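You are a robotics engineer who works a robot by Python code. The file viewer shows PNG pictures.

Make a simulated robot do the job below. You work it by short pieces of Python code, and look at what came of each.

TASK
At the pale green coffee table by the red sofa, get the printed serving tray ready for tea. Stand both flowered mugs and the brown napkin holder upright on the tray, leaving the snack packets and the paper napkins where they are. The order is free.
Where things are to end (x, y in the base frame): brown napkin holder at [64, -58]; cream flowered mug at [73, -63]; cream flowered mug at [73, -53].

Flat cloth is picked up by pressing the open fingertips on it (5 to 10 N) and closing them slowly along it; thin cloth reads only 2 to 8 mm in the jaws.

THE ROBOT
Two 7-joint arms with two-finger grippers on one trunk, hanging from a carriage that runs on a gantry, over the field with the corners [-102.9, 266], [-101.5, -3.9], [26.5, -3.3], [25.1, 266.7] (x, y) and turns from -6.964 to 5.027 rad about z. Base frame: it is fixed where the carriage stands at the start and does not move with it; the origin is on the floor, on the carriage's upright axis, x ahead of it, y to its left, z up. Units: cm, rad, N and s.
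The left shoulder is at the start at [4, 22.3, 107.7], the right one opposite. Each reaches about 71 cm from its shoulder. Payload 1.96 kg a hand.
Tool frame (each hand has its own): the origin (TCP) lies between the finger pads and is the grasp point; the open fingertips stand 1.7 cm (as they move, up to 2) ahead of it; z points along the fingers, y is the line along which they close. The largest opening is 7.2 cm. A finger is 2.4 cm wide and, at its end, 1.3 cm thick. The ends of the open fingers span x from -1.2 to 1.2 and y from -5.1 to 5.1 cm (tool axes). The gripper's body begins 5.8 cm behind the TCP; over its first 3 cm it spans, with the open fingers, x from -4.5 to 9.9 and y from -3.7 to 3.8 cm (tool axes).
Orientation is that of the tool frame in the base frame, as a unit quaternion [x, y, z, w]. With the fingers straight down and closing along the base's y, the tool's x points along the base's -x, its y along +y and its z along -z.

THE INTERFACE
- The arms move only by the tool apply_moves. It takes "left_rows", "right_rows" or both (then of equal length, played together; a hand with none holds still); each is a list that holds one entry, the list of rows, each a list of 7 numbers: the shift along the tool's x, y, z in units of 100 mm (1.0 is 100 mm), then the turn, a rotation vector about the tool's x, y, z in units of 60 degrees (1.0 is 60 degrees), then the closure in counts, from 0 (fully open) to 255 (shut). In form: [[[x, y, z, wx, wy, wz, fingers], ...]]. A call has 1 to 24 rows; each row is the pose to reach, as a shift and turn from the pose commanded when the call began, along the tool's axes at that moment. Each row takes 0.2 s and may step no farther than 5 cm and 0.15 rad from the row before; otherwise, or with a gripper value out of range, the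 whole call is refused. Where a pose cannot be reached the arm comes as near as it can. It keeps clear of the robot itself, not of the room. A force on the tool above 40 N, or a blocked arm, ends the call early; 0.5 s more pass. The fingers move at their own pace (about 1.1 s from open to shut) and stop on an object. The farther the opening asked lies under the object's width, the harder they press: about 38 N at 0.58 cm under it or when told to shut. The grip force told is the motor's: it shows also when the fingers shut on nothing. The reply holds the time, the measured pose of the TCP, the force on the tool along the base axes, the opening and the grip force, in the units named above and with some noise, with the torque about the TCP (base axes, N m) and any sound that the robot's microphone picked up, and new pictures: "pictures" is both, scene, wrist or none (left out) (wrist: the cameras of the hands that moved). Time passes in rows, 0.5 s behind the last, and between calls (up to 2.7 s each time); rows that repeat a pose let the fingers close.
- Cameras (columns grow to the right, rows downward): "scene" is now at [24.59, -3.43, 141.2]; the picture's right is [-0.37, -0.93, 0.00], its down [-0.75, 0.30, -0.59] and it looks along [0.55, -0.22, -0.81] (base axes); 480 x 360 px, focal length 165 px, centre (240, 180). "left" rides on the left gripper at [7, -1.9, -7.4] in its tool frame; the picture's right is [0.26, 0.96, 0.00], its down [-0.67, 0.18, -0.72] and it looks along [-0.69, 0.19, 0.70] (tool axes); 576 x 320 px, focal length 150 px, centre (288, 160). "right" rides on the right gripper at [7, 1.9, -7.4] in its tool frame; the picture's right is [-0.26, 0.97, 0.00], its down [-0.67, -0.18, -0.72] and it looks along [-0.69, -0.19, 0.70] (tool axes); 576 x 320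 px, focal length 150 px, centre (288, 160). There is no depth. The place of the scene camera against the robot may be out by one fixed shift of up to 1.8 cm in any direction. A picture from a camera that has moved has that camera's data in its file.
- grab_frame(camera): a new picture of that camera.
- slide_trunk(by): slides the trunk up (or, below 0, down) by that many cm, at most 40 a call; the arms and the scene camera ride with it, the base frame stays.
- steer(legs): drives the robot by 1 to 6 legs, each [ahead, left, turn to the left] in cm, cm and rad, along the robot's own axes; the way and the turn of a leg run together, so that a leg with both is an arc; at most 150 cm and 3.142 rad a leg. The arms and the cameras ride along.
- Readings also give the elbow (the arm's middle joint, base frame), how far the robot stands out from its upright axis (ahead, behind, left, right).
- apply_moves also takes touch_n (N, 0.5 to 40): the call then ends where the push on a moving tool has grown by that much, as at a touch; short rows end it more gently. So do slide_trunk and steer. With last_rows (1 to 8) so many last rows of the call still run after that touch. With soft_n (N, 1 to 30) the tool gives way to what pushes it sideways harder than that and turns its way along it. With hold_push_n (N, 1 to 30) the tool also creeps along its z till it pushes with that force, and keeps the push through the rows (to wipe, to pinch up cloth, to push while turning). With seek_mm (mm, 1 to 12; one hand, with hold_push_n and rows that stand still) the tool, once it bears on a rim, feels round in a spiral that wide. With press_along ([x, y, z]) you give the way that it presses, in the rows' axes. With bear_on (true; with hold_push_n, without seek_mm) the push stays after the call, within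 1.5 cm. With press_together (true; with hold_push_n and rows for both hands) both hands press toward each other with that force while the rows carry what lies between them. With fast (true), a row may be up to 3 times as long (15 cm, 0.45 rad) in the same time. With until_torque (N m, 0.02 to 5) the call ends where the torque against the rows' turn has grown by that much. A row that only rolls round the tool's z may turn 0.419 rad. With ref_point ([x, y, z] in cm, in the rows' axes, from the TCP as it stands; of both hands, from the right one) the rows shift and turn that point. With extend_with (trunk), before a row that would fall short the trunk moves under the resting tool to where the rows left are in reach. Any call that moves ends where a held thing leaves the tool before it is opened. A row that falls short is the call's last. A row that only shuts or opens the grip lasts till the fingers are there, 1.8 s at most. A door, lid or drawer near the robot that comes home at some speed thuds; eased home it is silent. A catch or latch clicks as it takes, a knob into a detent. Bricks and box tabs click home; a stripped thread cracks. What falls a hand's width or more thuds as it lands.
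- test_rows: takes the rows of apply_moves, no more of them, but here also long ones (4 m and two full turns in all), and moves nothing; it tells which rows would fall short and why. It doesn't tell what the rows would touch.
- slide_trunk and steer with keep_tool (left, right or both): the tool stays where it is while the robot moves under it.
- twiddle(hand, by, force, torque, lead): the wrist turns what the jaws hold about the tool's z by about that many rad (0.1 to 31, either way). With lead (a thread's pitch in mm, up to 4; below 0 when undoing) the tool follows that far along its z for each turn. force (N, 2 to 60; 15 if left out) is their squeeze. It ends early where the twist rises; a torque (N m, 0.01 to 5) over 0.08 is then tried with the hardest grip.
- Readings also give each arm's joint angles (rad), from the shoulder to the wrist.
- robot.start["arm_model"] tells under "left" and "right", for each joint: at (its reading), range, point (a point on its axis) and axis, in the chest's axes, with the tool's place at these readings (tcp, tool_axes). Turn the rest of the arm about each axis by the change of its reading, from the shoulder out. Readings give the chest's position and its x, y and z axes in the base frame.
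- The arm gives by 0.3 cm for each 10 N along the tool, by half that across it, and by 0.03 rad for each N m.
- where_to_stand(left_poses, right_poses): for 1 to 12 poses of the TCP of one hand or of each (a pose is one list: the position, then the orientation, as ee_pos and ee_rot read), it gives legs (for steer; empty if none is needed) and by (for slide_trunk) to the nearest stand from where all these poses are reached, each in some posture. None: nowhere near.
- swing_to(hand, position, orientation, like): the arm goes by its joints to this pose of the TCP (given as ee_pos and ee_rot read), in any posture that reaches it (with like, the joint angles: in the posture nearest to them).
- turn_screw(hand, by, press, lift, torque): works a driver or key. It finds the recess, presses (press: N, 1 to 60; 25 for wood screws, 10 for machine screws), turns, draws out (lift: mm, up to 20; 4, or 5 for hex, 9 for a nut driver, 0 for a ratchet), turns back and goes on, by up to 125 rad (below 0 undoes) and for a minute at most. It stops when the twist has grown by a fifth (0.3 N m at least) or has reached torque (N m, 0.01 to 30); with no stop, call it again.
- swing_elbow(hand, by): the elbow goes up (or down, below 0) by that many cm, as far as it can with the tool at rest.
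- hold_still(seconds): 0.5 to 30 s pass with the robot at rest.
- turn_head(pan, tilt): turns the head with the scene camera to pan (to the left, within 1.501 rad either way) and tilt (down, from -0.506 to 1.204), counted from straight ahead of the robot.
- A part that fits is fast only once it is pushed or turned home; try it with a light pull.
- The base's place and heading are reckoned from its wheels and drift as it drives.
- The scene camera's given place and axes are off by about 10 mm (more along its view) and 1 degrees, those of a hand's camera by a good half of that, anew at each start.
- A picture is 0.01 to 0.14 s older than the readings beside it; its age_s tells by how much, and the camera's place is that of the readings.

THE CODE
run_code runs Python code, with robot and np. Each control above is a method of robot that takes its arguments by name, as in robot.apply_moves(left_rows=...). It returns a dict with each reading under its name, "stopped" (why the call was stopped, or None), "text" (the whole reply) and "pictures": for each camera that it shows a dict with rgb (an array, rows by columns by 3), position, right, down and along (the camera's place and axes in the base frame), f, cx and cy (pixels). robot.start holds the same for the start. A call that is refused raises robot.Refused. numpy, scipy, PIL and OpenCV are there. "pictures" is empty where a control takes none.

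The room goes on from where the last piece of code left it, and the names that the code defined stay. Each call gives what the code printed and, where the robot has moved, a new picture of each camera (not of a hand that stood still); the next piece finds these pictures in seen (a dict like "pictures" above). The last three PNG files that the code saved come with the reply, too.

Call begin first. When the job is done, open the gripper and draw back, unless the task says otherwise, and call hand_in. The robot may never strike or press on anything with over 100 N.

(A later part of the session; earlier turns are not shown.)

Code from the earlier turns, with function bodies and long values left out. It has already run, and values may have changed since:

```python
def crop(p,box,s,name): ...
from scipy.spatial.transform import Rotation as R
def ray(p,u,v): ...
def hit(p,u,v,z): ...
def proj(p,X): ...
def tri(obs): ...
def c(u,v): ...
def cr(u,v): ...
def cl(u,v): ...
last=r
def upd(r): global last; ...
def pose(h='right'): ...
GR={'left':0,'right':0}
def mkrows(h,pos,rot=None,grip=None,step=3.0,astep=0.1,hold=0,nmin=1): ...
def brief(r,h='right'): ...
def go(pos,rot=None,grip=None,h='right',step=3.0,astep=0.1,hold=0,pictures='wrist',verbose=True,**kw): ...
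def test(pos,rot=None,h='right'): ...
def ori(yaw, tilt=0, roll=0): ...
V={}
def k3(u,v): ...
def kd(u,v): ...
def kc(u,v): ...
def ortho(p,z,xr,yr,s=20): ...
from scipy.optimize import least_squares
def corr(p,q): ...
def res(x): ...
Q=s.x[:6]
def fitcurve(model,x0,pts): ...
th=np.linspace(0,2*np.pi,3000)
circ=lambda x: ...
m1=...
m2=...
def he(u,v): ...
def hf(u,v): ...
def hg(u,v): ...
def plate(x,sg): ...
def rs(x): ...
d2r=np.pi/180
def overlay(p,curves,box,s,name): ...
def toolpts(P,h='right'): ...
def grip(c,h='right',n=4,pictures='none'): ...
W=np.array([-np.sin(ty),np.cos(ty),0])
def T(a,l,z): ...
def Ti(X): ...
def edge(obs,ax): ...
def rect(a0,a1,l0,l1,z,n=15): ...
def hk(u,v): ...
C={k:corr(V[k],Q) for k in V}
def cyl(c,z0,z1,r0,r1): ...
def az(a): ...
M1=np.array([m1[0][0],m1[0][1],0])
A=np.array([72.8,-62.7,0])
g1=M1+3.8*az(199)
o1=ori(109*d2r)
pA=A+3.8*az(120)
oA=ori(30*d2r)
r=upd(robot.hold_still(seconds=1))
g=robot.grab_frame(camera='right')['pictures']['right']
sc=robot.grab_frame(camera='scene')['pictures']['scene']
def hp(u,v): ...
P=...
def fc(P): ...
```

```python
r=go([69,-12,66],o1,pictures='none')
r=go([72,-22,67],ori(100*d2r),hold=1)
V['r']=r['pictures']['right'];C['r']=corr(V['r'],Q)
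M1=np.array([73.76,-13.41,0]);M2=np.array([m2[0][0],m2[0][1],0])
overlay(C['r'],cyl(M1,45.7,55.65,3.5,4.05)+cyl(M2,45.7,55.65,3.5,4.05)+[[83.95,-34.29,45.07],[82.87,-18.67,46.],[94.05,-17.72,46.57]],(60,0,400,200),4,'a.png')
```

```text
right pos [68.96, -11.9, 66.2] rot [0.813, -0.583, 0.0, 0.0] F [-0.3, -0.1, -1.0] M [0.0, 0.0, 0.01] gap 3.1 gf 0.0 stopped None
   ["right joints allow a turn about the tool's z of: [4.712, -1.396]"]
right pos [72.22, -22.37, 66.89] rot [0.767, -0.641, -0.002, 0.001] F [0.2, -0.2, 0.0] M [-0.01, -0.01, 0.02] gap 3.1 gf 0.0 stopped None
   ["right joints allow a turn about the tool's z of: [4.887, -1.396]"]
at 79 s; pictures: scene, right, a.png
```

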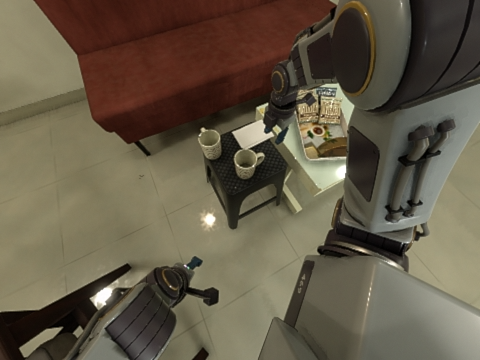

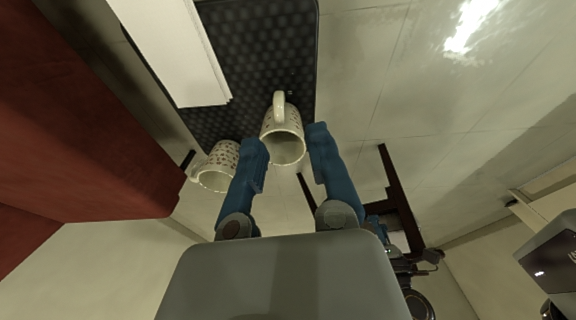

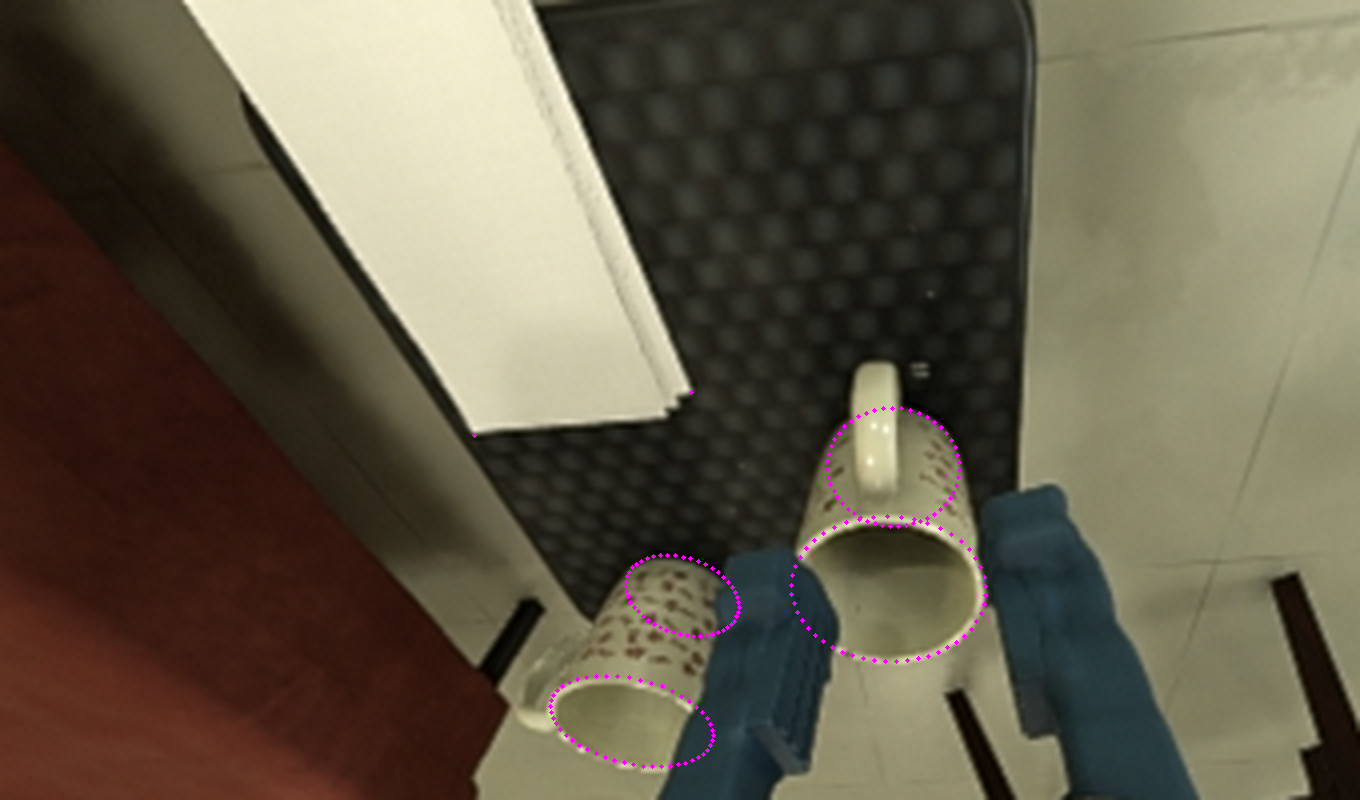

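```python
for uv,z in[((878,490),54.5),((876,430),53)]:
    X=hit(C['r'],60+uv[0]/4,uv[1]/4,z);print(X,np.degrees(np.arctan2(*(X-M1)[[1,0]])))
g1=M1+3.8*az(197);o1=ori(107*d2r)
r=go(g1+[0,0,60],o1,step=2,hold=2)
V['s']=r['pictures']['right'];C['s']=corr(V['s'],Q)
overlay(C['s'],cyl(M1,45.7,55.65,3.5,4.05)+[g1+[0,0,55.65]],(150,0,430,220),4,'a.png');print(g1)
```

```text
[ 73.7  -17.87  54.5 ] -90.7957798032249
[ 73.62 -19.51  53.  ] -91.32324253330765
right pos [70.26, -14.41, 60.08] rot [0.803, -0.596, 0.004, 0.001] F [-0.3, 0.6, -0.3] M [-0.01, 0.0, -0.01] gap 3.1 gf 0.2 stopped None
   ["right joints allow a turn about the tool's z of: [4.712, -1.396]"]
[ 70.13 -14.52   0.  ]
at 81 s; pictures: scene, right, a.png
```

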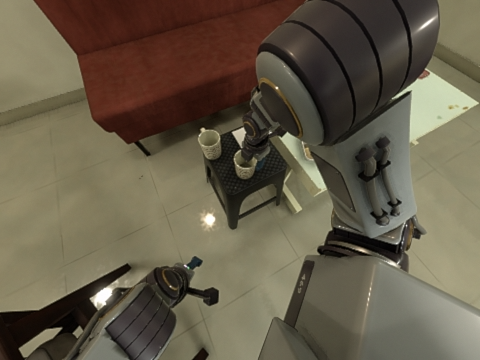

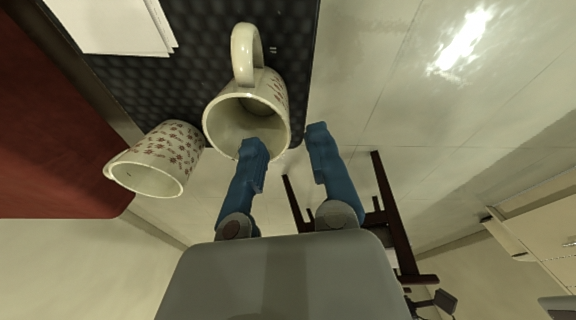

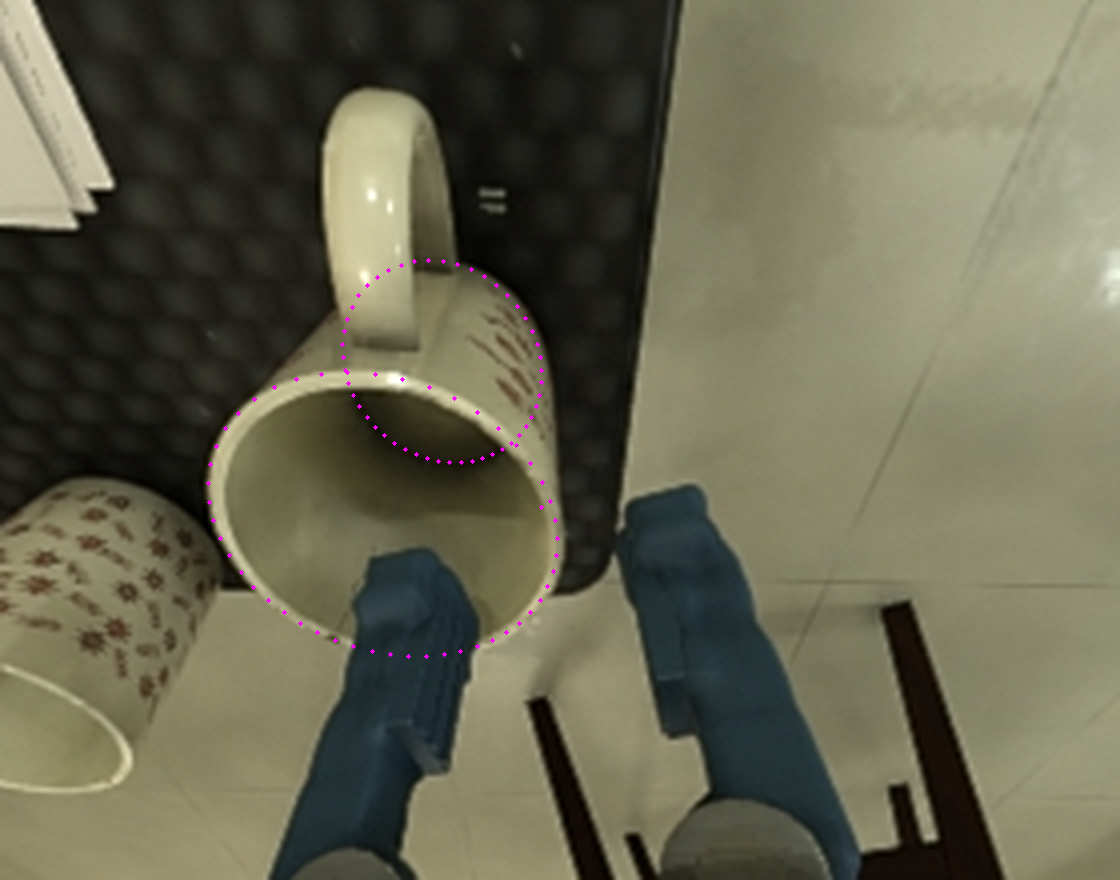

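```python
g1=M1+3.78*az(197)
r=go(g1+[0,0,53.9],o1,step=0.8,hold=2,touch_n=3)
V['t']=r['pictures']['right'];C['t']=corr(V['t'],Q)
overlay(C['t'],cyl(M1,45.7,55.65,3.5,4.05),(130,0,430,260),4,'a.png');print(g1)
```

```text
right pos [70.07, -14.38, 54.01] rot [0.806, -0.593, -0.002, 0.001] F [0.1, 0.7, 0.8] M [0.02, -0.01, 0.0] gap 3.1 gf 0.1 stopped None
   ["right joints allow a turn about the tool's z of: [4.887, -1.396]"]
[ 70.15 -14.52   0.  ]
at 84 s; pictures: scene, right, a.png
```

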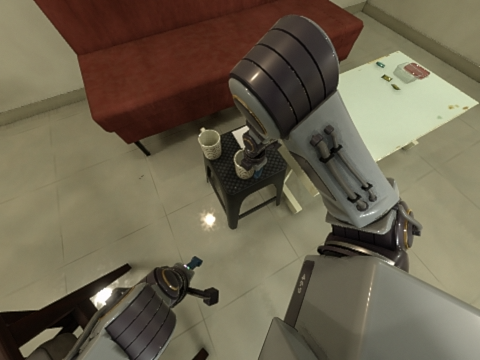

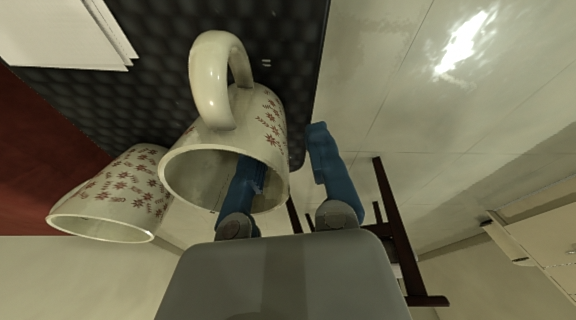

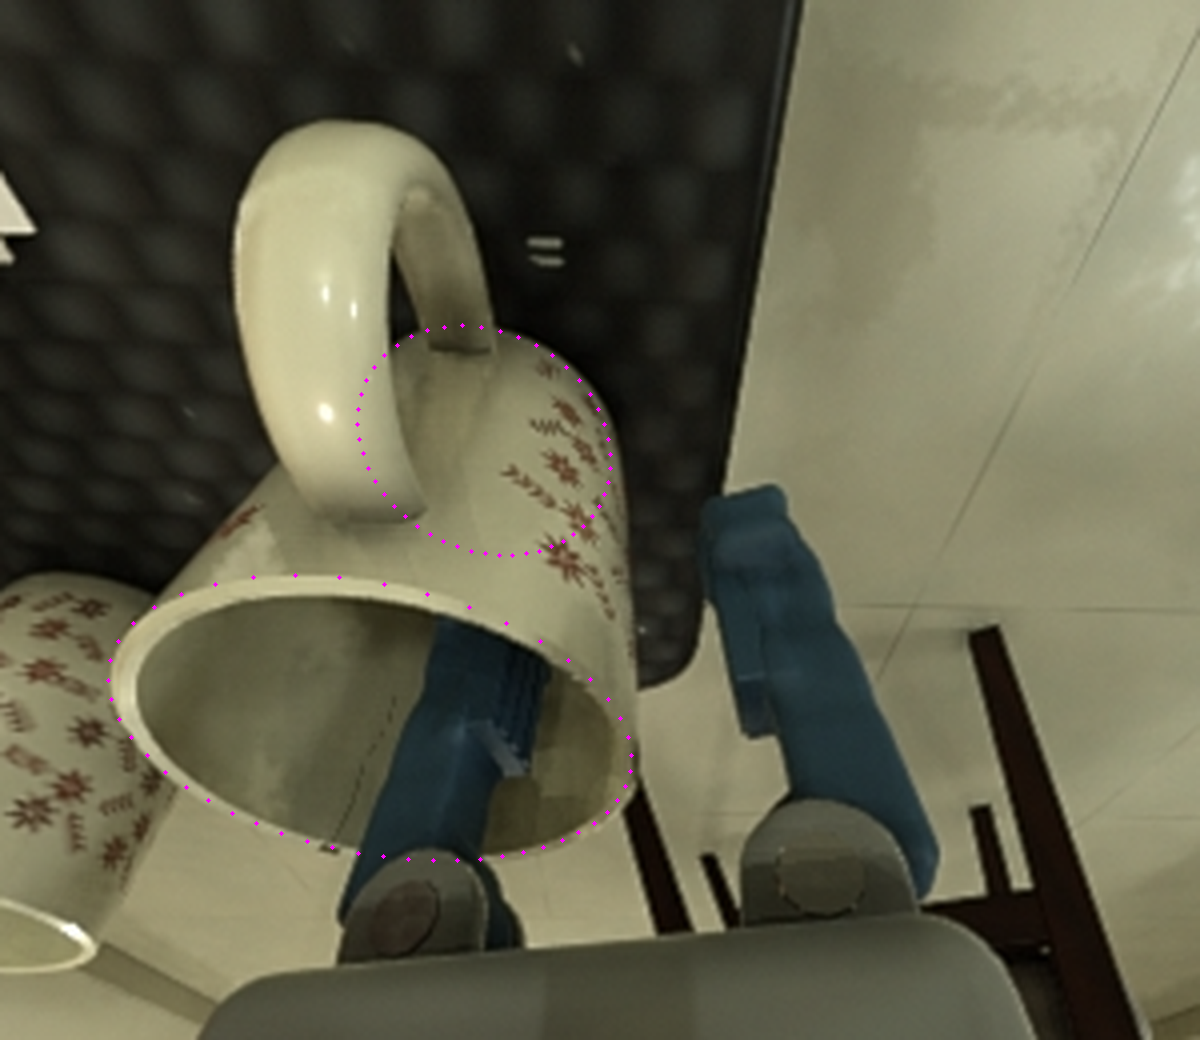

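```python
r=upd(robot.apply_moves(right_rows=[[[0,0,0,0,0,0,c] for c in (165,180,195,210,222,234,246,255,255,255)]],pictures='wrist'));GR['right']=255;brief(r)
V['u']=r['pictures']['right'];C['u']=corr(V['u'],Q)
overlay(C['u'],cyl(M1,45.7,55.65,3.5,4.05),(130,0,430,260),4,'a.png')
```

```text
right pos [70.05, -14.41, 53.98] rot [0.806, -0.593, -0.003, -0.004] F [-0.3, -0.5, -0.9] M [0.04, -0.03, 0.01] gap 0.42 gf 36.3 stopped None
   ["right joints allow a turn about the tool's z of: [4.887, -1.396]"]
at 87 s; pictures: scene, right, a.png
```

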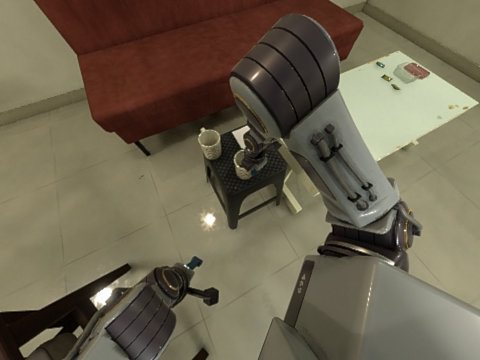

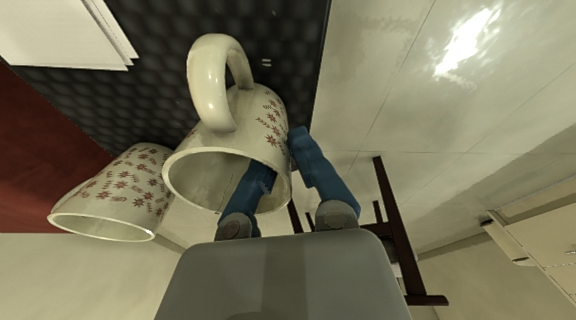

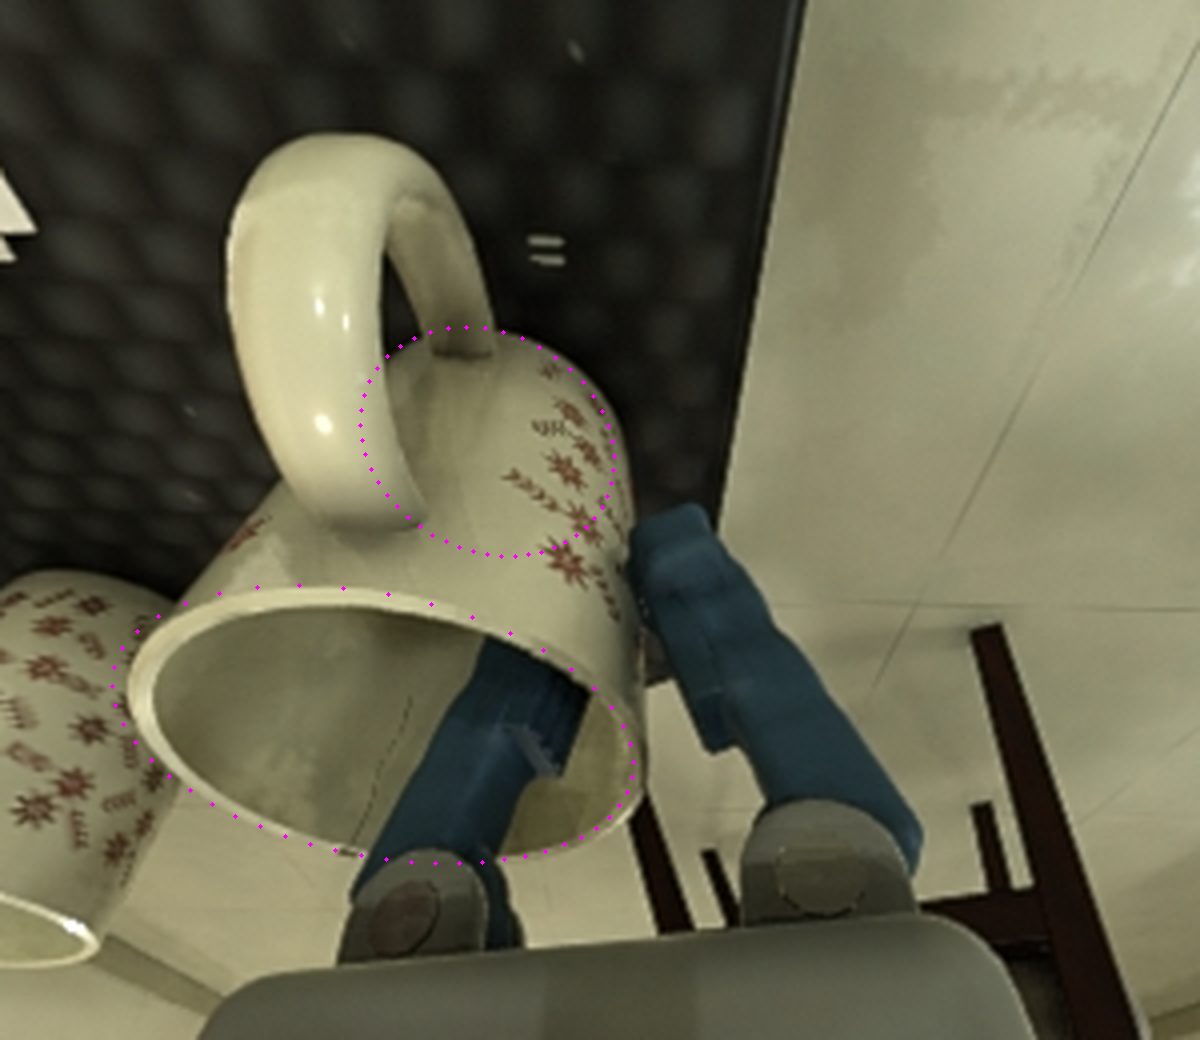

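```python
p,o=pose();gp=(p.copy(),o)
r=go(p+[0,0,2],step=0.4,hold=2,pictures='none')
r=go(p+[0,0,8],step=1.2,hold=3)
V['v']=r['pictures']['right'];C['v']=corr(V['v'],Q)
def carried(curves):
    p1,o1_=pose();return [p1+o1_.apply(gp[1].inv().apply(c-gp[0])) for c in curves]
overlay(C['v'],carried(cyl(M1,45.7,55.65,3.5,4.05)),(130,0,430,260),4,'a.png')
lp=robot.grab_frame(camera='left')['pictures']['left']
```

```text
right pos [70.08, -14.28, 55.8] rot [0.805, -0.593, -0.004, -0.003] F [-0.6, 0.5, -2.7] M [-0.03, 0.09, 0.02] gap 0.42 gf 36.0 stopped None
   ["right joints allow a turn about the tool's z of: [4.887, -1.396]"]
right pos [69.99, -14.54, 61.96] rot [0.805, -0.593, -0.004, -0.003] F [0.5, 0.5, -3.3] M [-0.02, 0.07, -0.03] gap 0.42 gf 35.7 stopped None
   ["right joints allow a turn about the tool's z of: [4.712, -1.396]"]
at 90 s; pictures: scene, right, a.png
```

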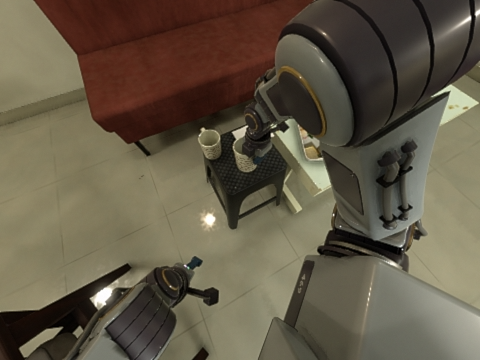

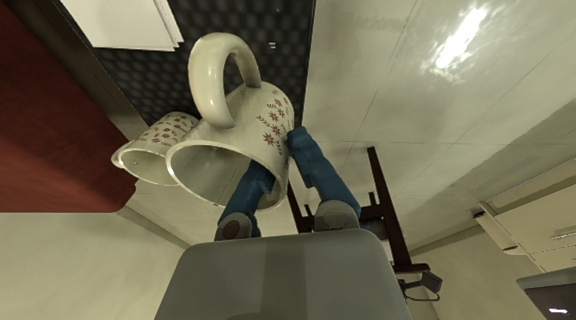

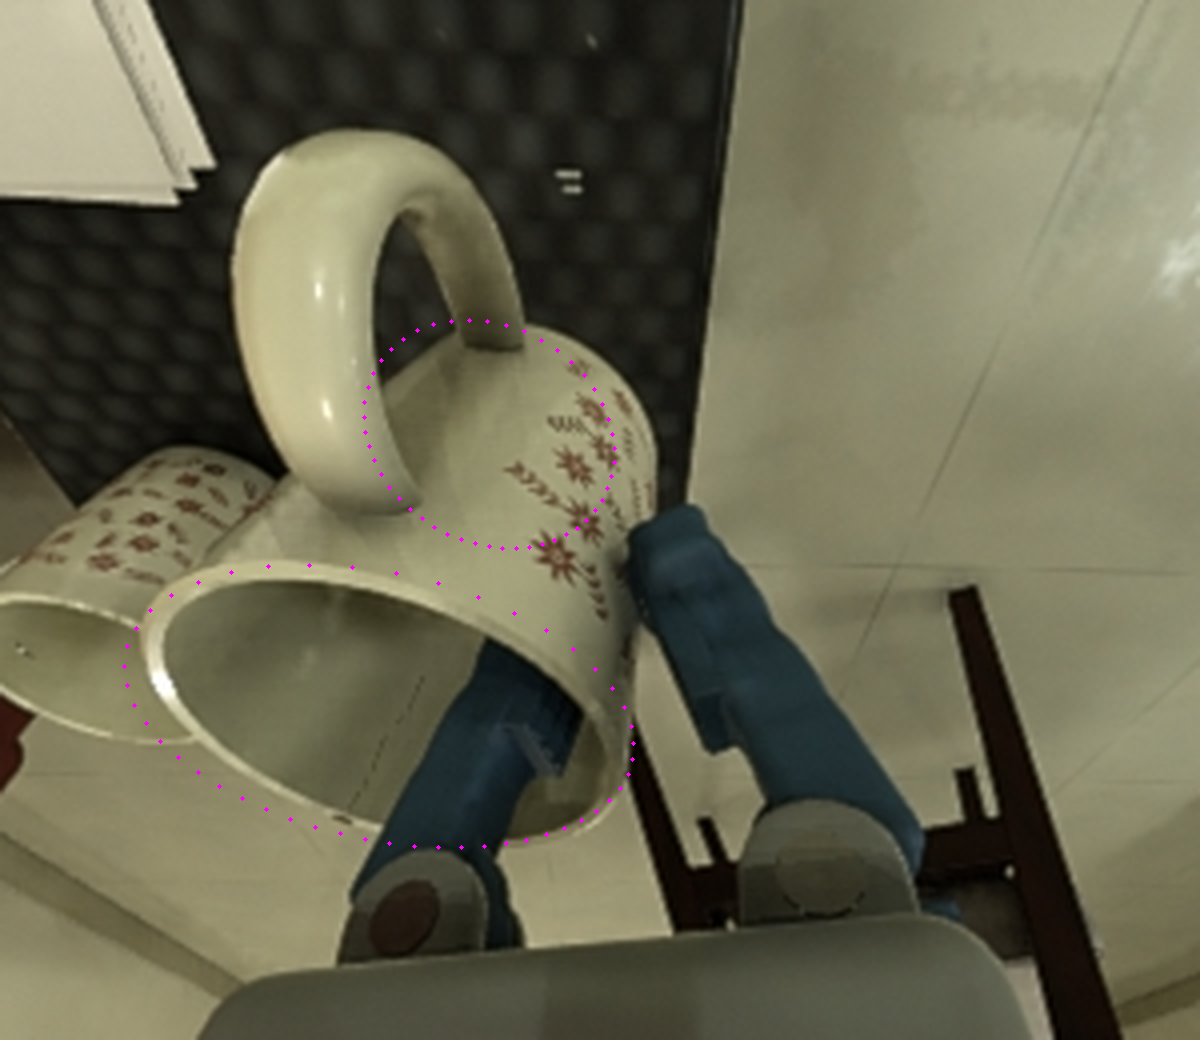

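```python
def ht(u,v): return 130+u/4,v/4
def oncone(p,u,v,c,rf=lambda z:3.65+0.4*(z-45.7)/10):
    o,d=ray(p,u,v);ts=np.linspace(3,30,5000);P=o+ts[:,None]*d
    i=np.argmax((np.hypot(P[:,0]-c[0],P[:,1]-c[1])<rf(P[:,2]))&(P[:,2]<55.7));return P[i]
def mugpose(pref,pnow,c,fa,fb,rim,init):
    Xs=np.array([oncone(pref,*a,c) for a in fa])-[c[0],c[1],45.7]
    ring=np.stack([4.05*np.cos(th),4.05*np.sin(th),np.full_like(th,9.9)],1)
    def rs(x):
        Rm=R.from_rotvec(x[:3]);o=list((proj(pnow,Rm.apply(Xs)+x[3:])-np.array(fb)).ravel())
        pr=proj(pnow,Rm.apply(ring)+x[3:])
        o+=[np.min(np.linalg.norm(pr-np.array(a),axis=1)) for a in rim];return np.array(o)
    s=least_squares(rs,np.r_[1e-3,1e-3,1e-3,init],x_scale=[.01]*3+[.1]*3);print(Xs.round(1).tolist(),np.sqrt(np.mean(s.fun**2)))
    return R.from_rotvec(s.x[:3]),s.x[3:]
fa=[ht(*a) for a in [(562,557),(578,517),(560,467),(566,410),(548,368),(430,348),(493,351),(425,512)]]
fb=[ht(*a) for a in [(555,553),(583,520),(574,465),(592,408),(579,367),(465,343),(522,347),(420,502)]]
rim=[ht(*a) for a in [(141,650),(200,578),(290,562),(420,590),(550,665),(630,770),(560,837),(260,790),(162,712)]]
Rm,bm=mugpose(C['t'],C['v'],M1,fa,fb,rim,M1+[0,0,53.7])
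print(Rm.as_rotvec()/d2r,bm,'axis',Rm.apply([0,0,1]))
p,o=pose();inh=(o.inv()*Rm,o.inv().apply(bm-p));print('in tool',o.inv().apply(Rm.as_rotvec())/d2r,inh[1])
```

```text
[[-2.8, -2.8, 7.8], [-3.0, -2.5, 6.3], [-2.6, -2.8, 5.2], [-2.5, -2.8, 2.7], [-2.0, -3.1, 1.3], [0.4, -3.7, 2.0], [-0.9, -3.6, 1.8], [-1.0, -3.9, 8.3]] 0.7771423927051476
[0.12 6.58 3.67] [ 72.7  -13.5   53.73] axis [0.11 0.   0.99]
in tool [-6.29 -2.06 -3.6 ] [-0.11 -2.9   8.23]
at 90 s; pictures: none, as the robot has not moved
```

```python
def handfor(base,dyaw):
    oh=R.from_euler('z',dyaw*d2r)*inh[0].inv();return np.array(base)-oh.apply(inh[1]),oh
def mugnow():
    p,o=pose();return o*inh[0],p+o.apply(inh[1])
def mugcurves(Rm,b):
    return [Rm.apply(c)+b for c in cyl([0,0],0,9.95,3.5,4.05)]
pm,om=handfor([73,-38,55.5],-40);pa,oa=handfor(A+[0,0,53],-81)
print(pm,pa,test(pm,om))
r=go(pm,om,step=2.0,astep=0.08,pictures='none')
t=test(pa,oa);print(t)
if 'every row' in t:
    r=go(pa,oa,step=2.0,astep=0.08,hold=2);print(r['right_joint angles'],mugnow()[1])
    V['w']=r['pictures']['right'];C['w']=corr(V['w'],Q)
    overlay(C['w'],mugcurves(*mugnow())+[rect(0,19,0,20.7,42.2),cyl(A,42.2,42.2,3.5,3.5)[0]],(130,0,430,260),4,'a.png')
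```

```text
[ 69.64 -36.25  63.36] [ 71.41 -59.18  60.86] every row is in reach
right pos [69.74, -36.07, 63.51] rot [-0.525, 0.849, -0.053, 0.019] F [0.5, -1.0, -3.6] M [0.1, 0.07, -0.01] gap 0.42 gf 35.6 stopped None
   ["right joints allow a turn about the tool's z of: [4.538, -1.571]"]
every row is in reach
right pos [71.27, -59.21, 60.82] rot [-0.195, 0.979, -0.058, 0.002] F [0.1, -0.3, -1.9] M [0.09, 0.01, -0.03] gap 0.42 gf 36.3 stopped None
   ["right joints allow a turn about the tool's z of: [4.189, -2.967]"]
[2.85, 1.038, -1.574, 1.054, -0.41, -0.897, -1.014] [ 72.69 -62.75  52.98]
at 96 s; pictures: scene, right, a.png
```

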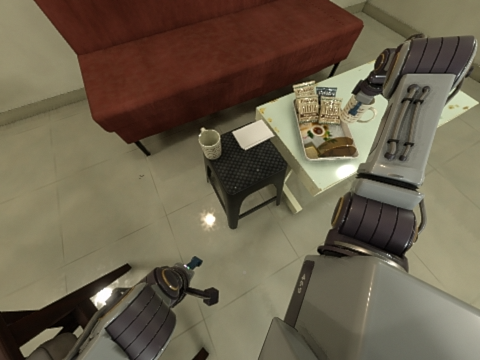

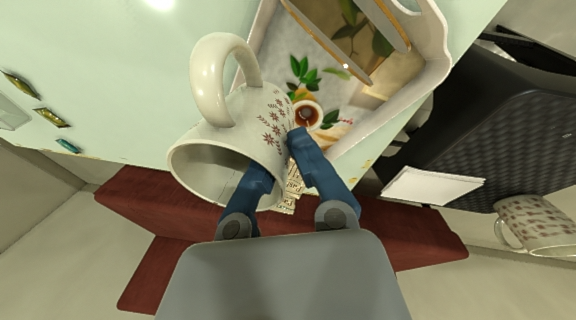

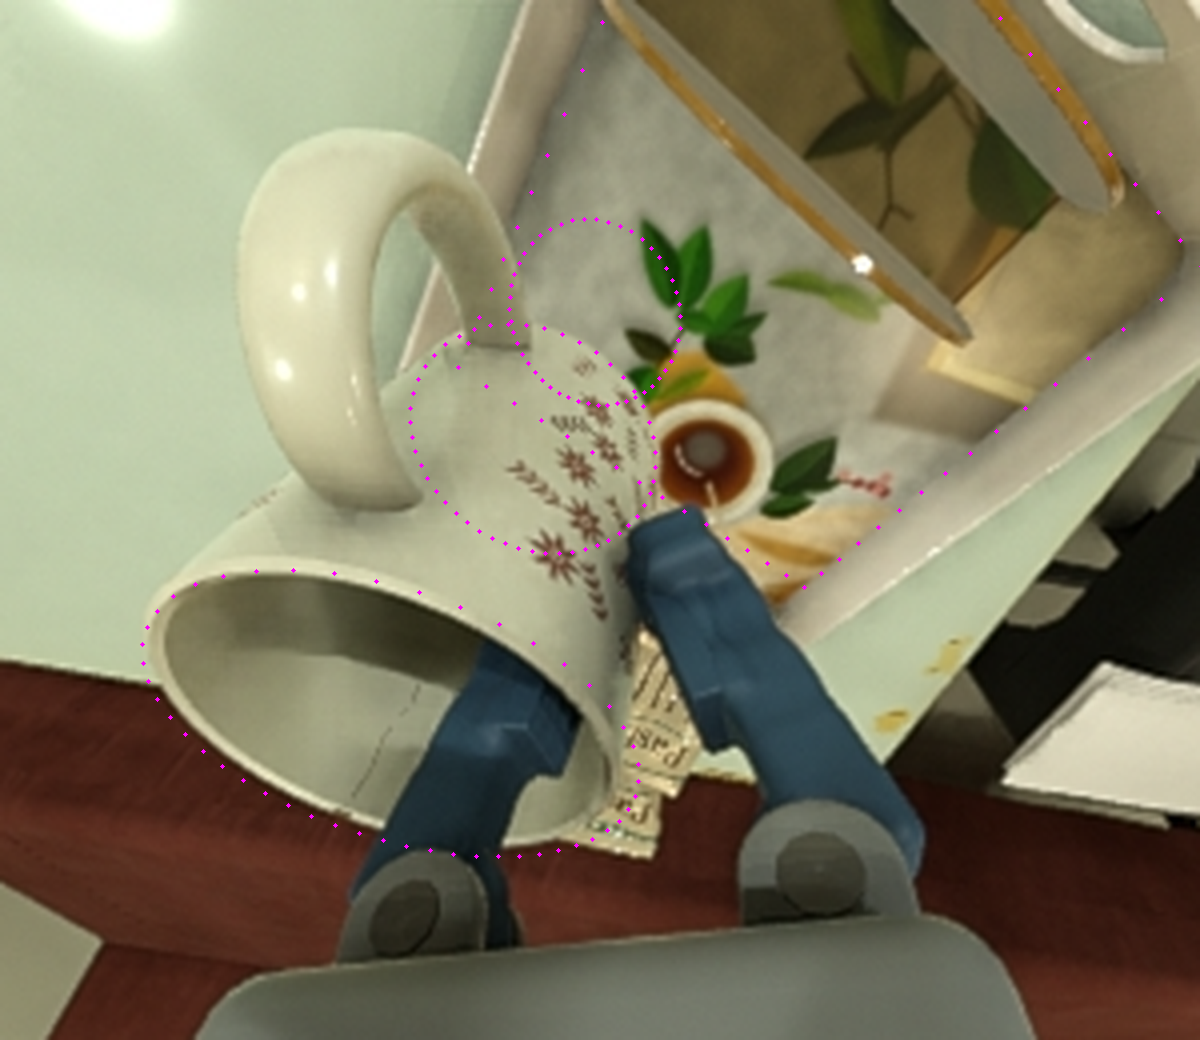

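```python
inh=(R.from_rotvec([-0.8*d2r,0,0])*inh[0],R.from_rotvec([-0.8*d2r,0,0]).apply(inh[1]))
pa,oa=handfor(A+[0,0,43.7],-81);print(test(pa,oa))
r=go(pa,oa,step=1.0,hold=2,touch_n=3.5);print(mugnow()[1],mugnow()[0].apply([0,0,1]))
V['x']=r['pictures']['right'];C['x']=corr(V['x'],Q)
overlay(C['x'],mugcurves(*mugnow())+[rect(0,19,0,20.7,42.2)],(130,0,430,260),4,'a.png')
```

```text
every row is in reach
right pos [71.42, -59.15, 51.78] rot [-0.197, 0.978, -0.063, 0.0] F [0.0, 0.0, -2.4] M [0.13, -0.01, 0.02] gap 0.42 gf 36.0 stopped None
   ["right joints allow a turn about the tool's z of: [4.363, -2.793]"]
[ 72.8  -62.67  43.92] [0. 0. 1.]
at 100 s; pictures: scene, right, a.png
```

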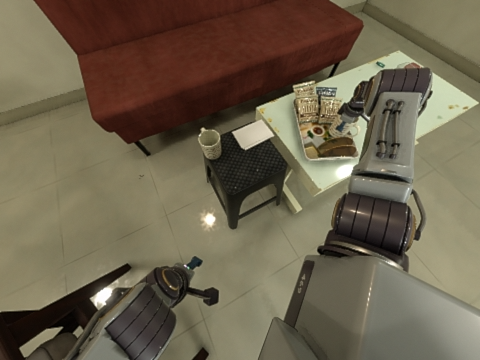

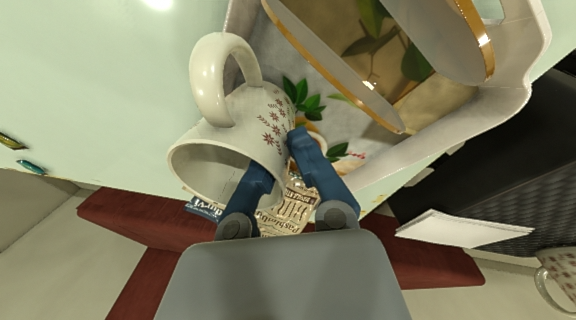

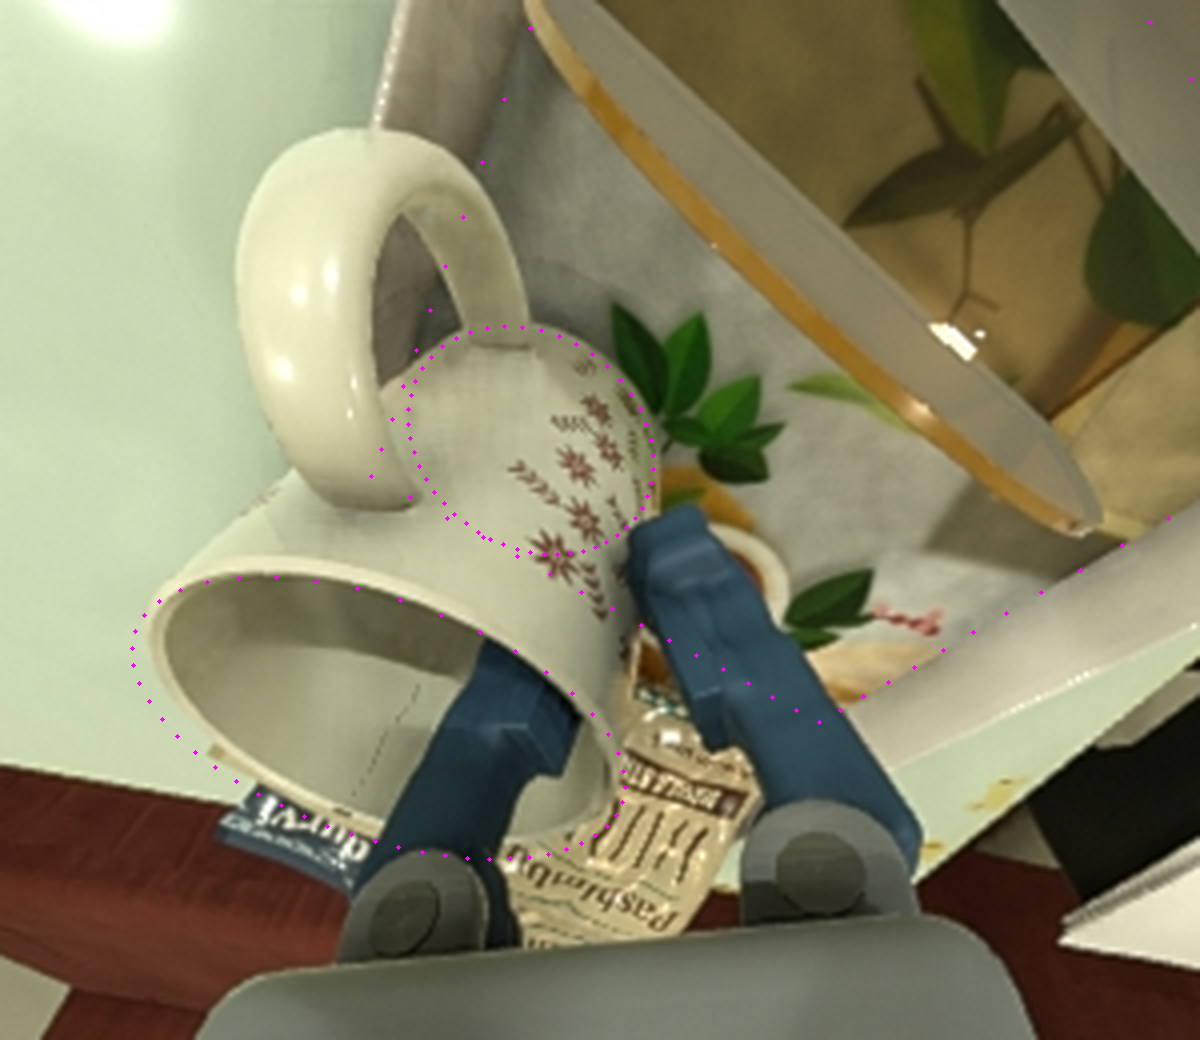

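```python
pa,oa=handfor(A+0.15*W+[0,0,43.0],-81)
r=go(pa,oa,step=0.3,hold=2,pictures='none')
p,o=pose()
r=go(p+[0,0,-1.8],step=0.1,touch_n=3.5);print(mugnow()[1])
r=upd(robot.hold_still(seconds=1.5));brief(r);print(r.get('right_mean force'))
```

```text
right pos [71.49, -59.2, 50.92] rot [-0.197, 0.978, -0.063, 0.0] F [0.4, -0.5, -2.4] M [0.12, 0.03, 0.0] gap 0.42 gf 35.4 stopped None
   ["right joints allow a turn about the tool's z of: [4.363, -2.793]"]
right pos [71.39, -59.11, 50.28] rot [-0.196, 0.978, -0.064, -0.001] F [0.3, 0.0, -1.7] M [0.07, 0.04, 0.0] gap 0.42 gf 35.8 stopped stopped in row 9 (right hand): the force on the tool changed by as much as was asked; the commanded pose now lies on the row's line, as far along as the tool got
   ["right joints allow a turn about the tool's z of: [4.363, -2.793]", "stopped in row 9 (right hand): the force on the tool changed by as much as was asked; the commanded pose now lies on the row's line, as far along as the tool got"]
[ 72.75 -62.65  42.42]
right pos [71.39, -59.11, 50.29] rot [-0.196, 0.978, -0.064, -0.001] F [0.3, 0.5, -2.2] M [0.04, 0.02, -0.03] gap 0.42 gf 35.5 stopped None
[-0.09, 0.03, -2.38]
at 105 s; pictures: scene, right
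```

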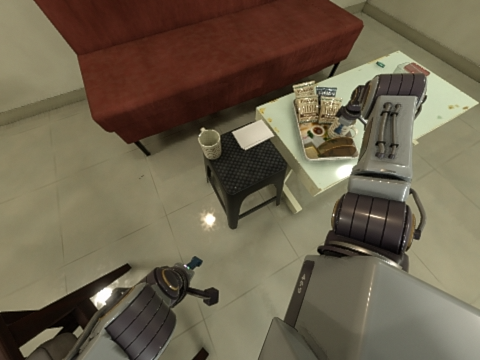

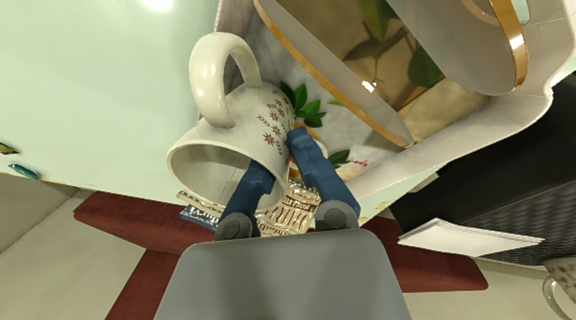

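```python
def nudge(d,n=4,hold=4,**kw):
    p,o=pose();dl=o.inv().apply(d)/10
    rows=[list(map(float,dl*k/n))+[0,0,0,GR['right']] for k in range(1,n+1)]
    r=upd(robot.apply_moves(right_rows=[rows+[rows[-1]]*hold],pictures='none',**kw));brief(r);print(r.get('right_mean force'));return r
r=nudge([0,0,-0.2],touch_n=7);print(mugnow()[1])
```

```text
right pos [71.58, -59.03, 50.31] rot [-0.196, 0.978, -0.064, -0.001] F [-1.5, 0.7, 3.5] M [0.04, 0.05, -0.01] gap 0.42 gf 36.4 stopped None
   ["right joints allow a turn about the tool's z of: [4.363, -2.793]"]
[-1.53, 1.05, 3.48]
[ 72.94 -62.57  42.45]
at 107 s; pictures: scene
```

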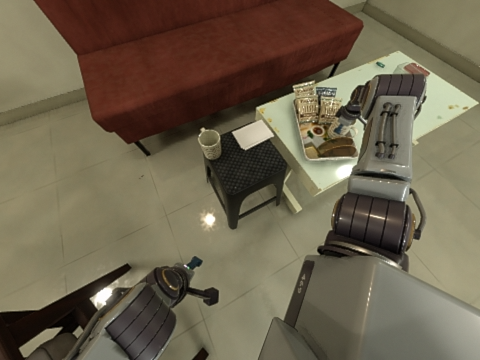

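```python
r=upd(robot.apply_moves(right_rows=[[[0,0,0,0,0,0,c] for c in (240,228,215,200,185,170,165,165,165)]],pictures='wrist'));GR['right']=165;brief(r)
V['y']=r['pictures']['right'];C['y']=corr(V['y'],Q)
overlay(C['y'],cyl([72.9,-62.6],42.2,52.15,3.5,4.05),(130,0,430,260),4,'a.png')
p,o=pose()
r=go(p+[0,0,5],step=0.7,touch_n=3,pictures='none')
if not r['stopped']:
    r=go([70,-55,62],ori(25*d2r),step=2,hold=1)
    V['z']=r['pictures']['right'];C['z']=corr(V['z'],Q)
    overlay(C['z'],cyl([72.9,-62.6],42.2,52.15,3.5,4.05)+[rect(0,19,0,20.7,42.2)],(100,0,460,220),4,'b.png')
```

```text
right pos [71.56, -59.01, 50.34] rot [-0.196, 0.978, -0.064, -0.001] F [0.0, 0.1, 0.5] M [0.0, 0.01, 0.02] gap 2.51 gf 0.0 stopped None
   ["right joints allow a turn about the tool's z of: [4.363, -2.793]"]
right pos [71.57, -59.24, 55.06] rot [-0.196, 0.979, -0.063, 0.0] F [0.0, -0.3, 0.3] M [0.03, -0.03, 0.01] gap 2.51 gf 0.1 stopped None
   ["right joints allow a turn about the tool's z of: [4.363, -2.967]"]
right pos [69.93, -54.88, 61.98] rot [-0.214, 0.977, -0.005, 0.003] F [-0.2, -0.4, 0.5] M [-0.02, -0.02, -0.01] gap 2.51 gf 0.0 stopped None
   ["right joints allow a turn about the tool's z of: [4.189, -2.618]"]
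at 114 s; pictures: scene, right, a.png, b.png
```

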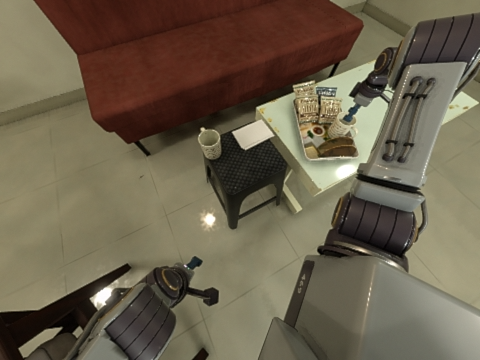

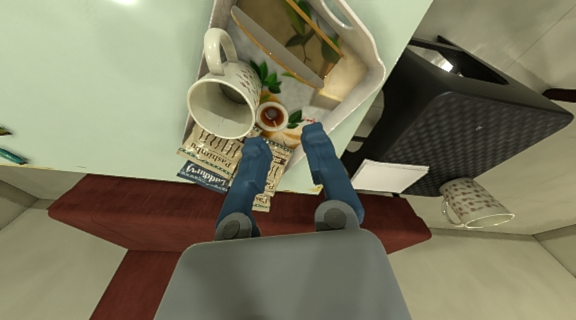

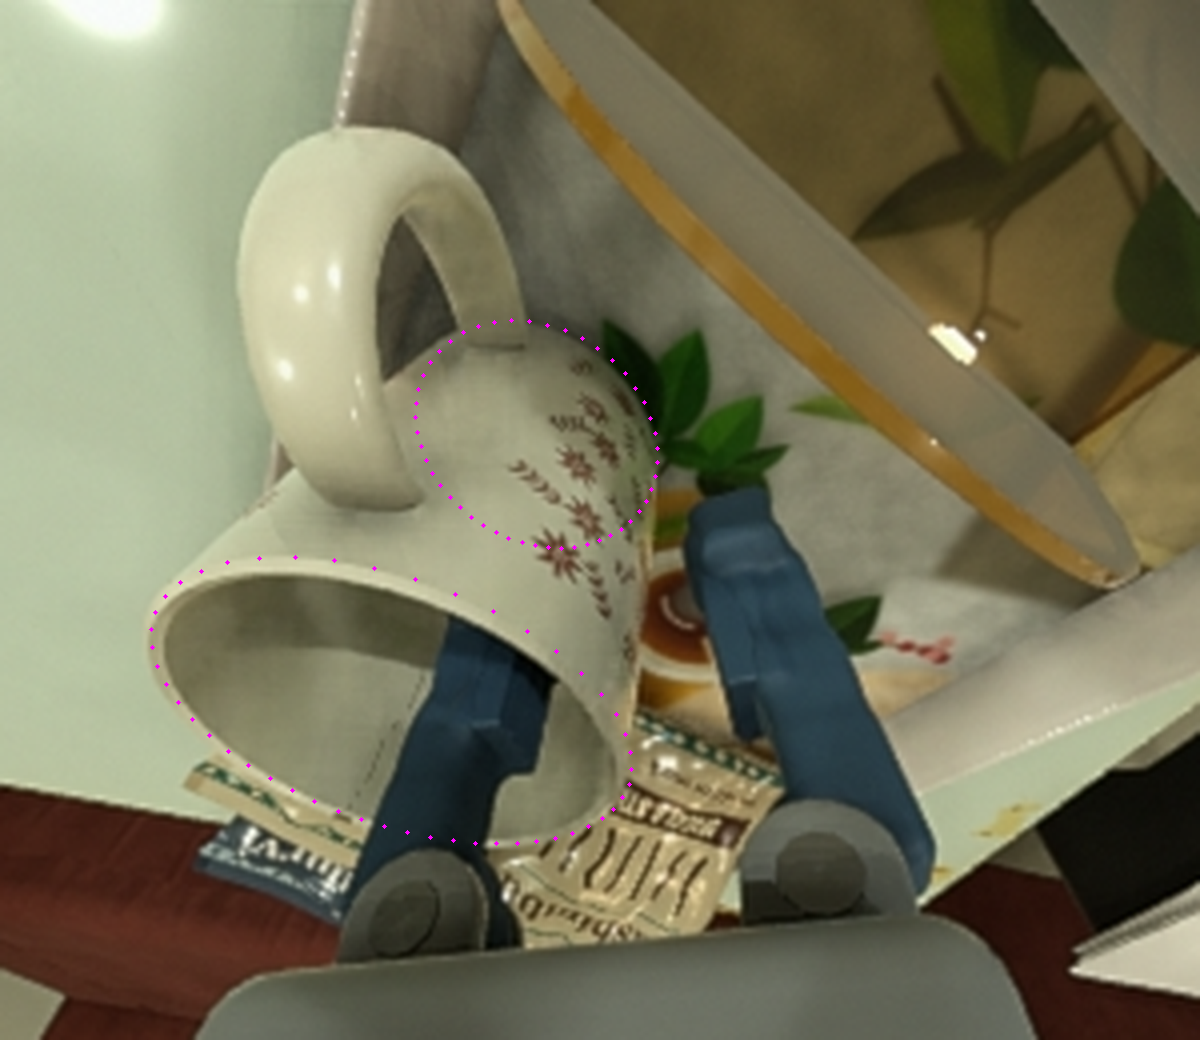

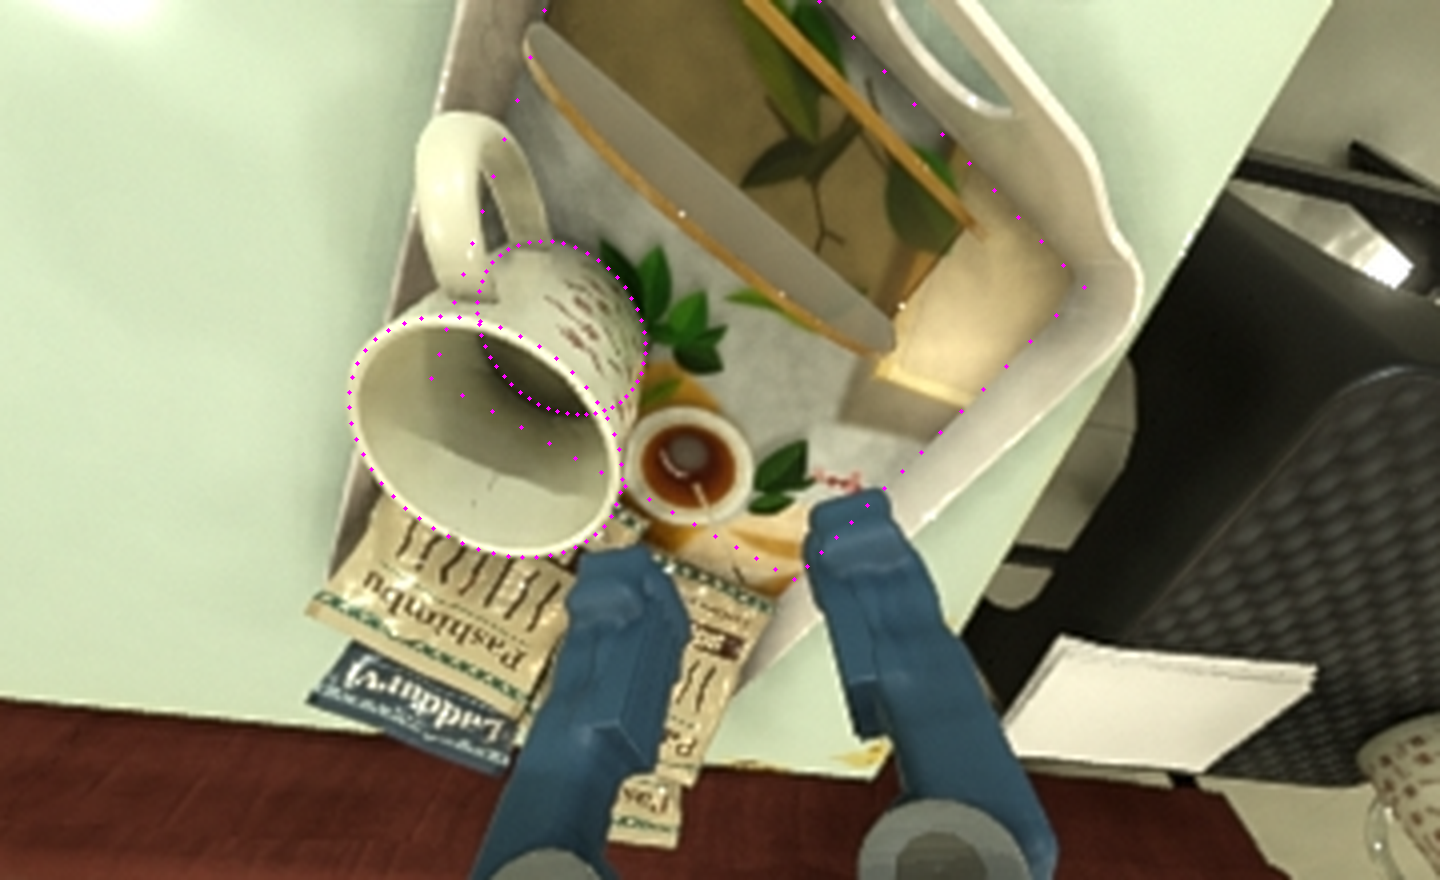

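```python
g2=M2+3.78*az(110);o2=ori(20*d2r)
r=go([76,-28,66],o2,grip=148,pictures='none')
t=test(g2+[0,0,61.5],o2);print(t,test(g2+[0,0,54],o2))
if 'every row' in t:
    r=go(g2+[-2,-3,64],o2,step=2.5,pictures='none')
    r=go(g2+[0,0,61],o2,step=1.5,hold=2);print(r['right_joint angles'],r['right_elbow'])
    V['A']=r['pictures']['right'];C['A']=corr(V['A'],Q)
    overlay(C['A'],cyl(M2,45.7,55.65,3.5,4.05),(130,0,430,220),4,'a.png')
```

```text
right pos [76.02, -28.2, 66.06] rot [-0.175, 0.985, 0.004, -0.002] F [0.2, -0.3, 0.7] M [0.02, -0.01, -0.03] gap 3.04 gf 0.0 stopped None
   ["right joints allow a turn about the tool's z of: [3.665, -2.967]"]
every row is in reach every row is in reach
right pos [84.98, -4.76, 64.23] rot [-0.175, 0.985, -0.002, -0.002] F [0.4, -0.1, 0.2] M [0.01, -0.01, 0.0] gap 3.04 gf 0.1 stopped None
   ["right joints allow a turn about the tool's z of: [4.014, -3.84]"]
right pos [86.84, -2.12, 60.9] rot [-0.174, 0.985, 0.002, 0.001] F [0.1, 0.8, -0.2] M [-0.02, 0.0, 0.04] gap 3.04 gf 0.0 stopped None
   ["right joints allow a turn about the tool's z of: [4.189, -4.189]"]
[2.128, 0.159, -0.295, 1.108, -0.318, -0.993, 0.225] [63.55, -9.58, 89.89]
at 120 s; pictures: scene, right, a.png
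```

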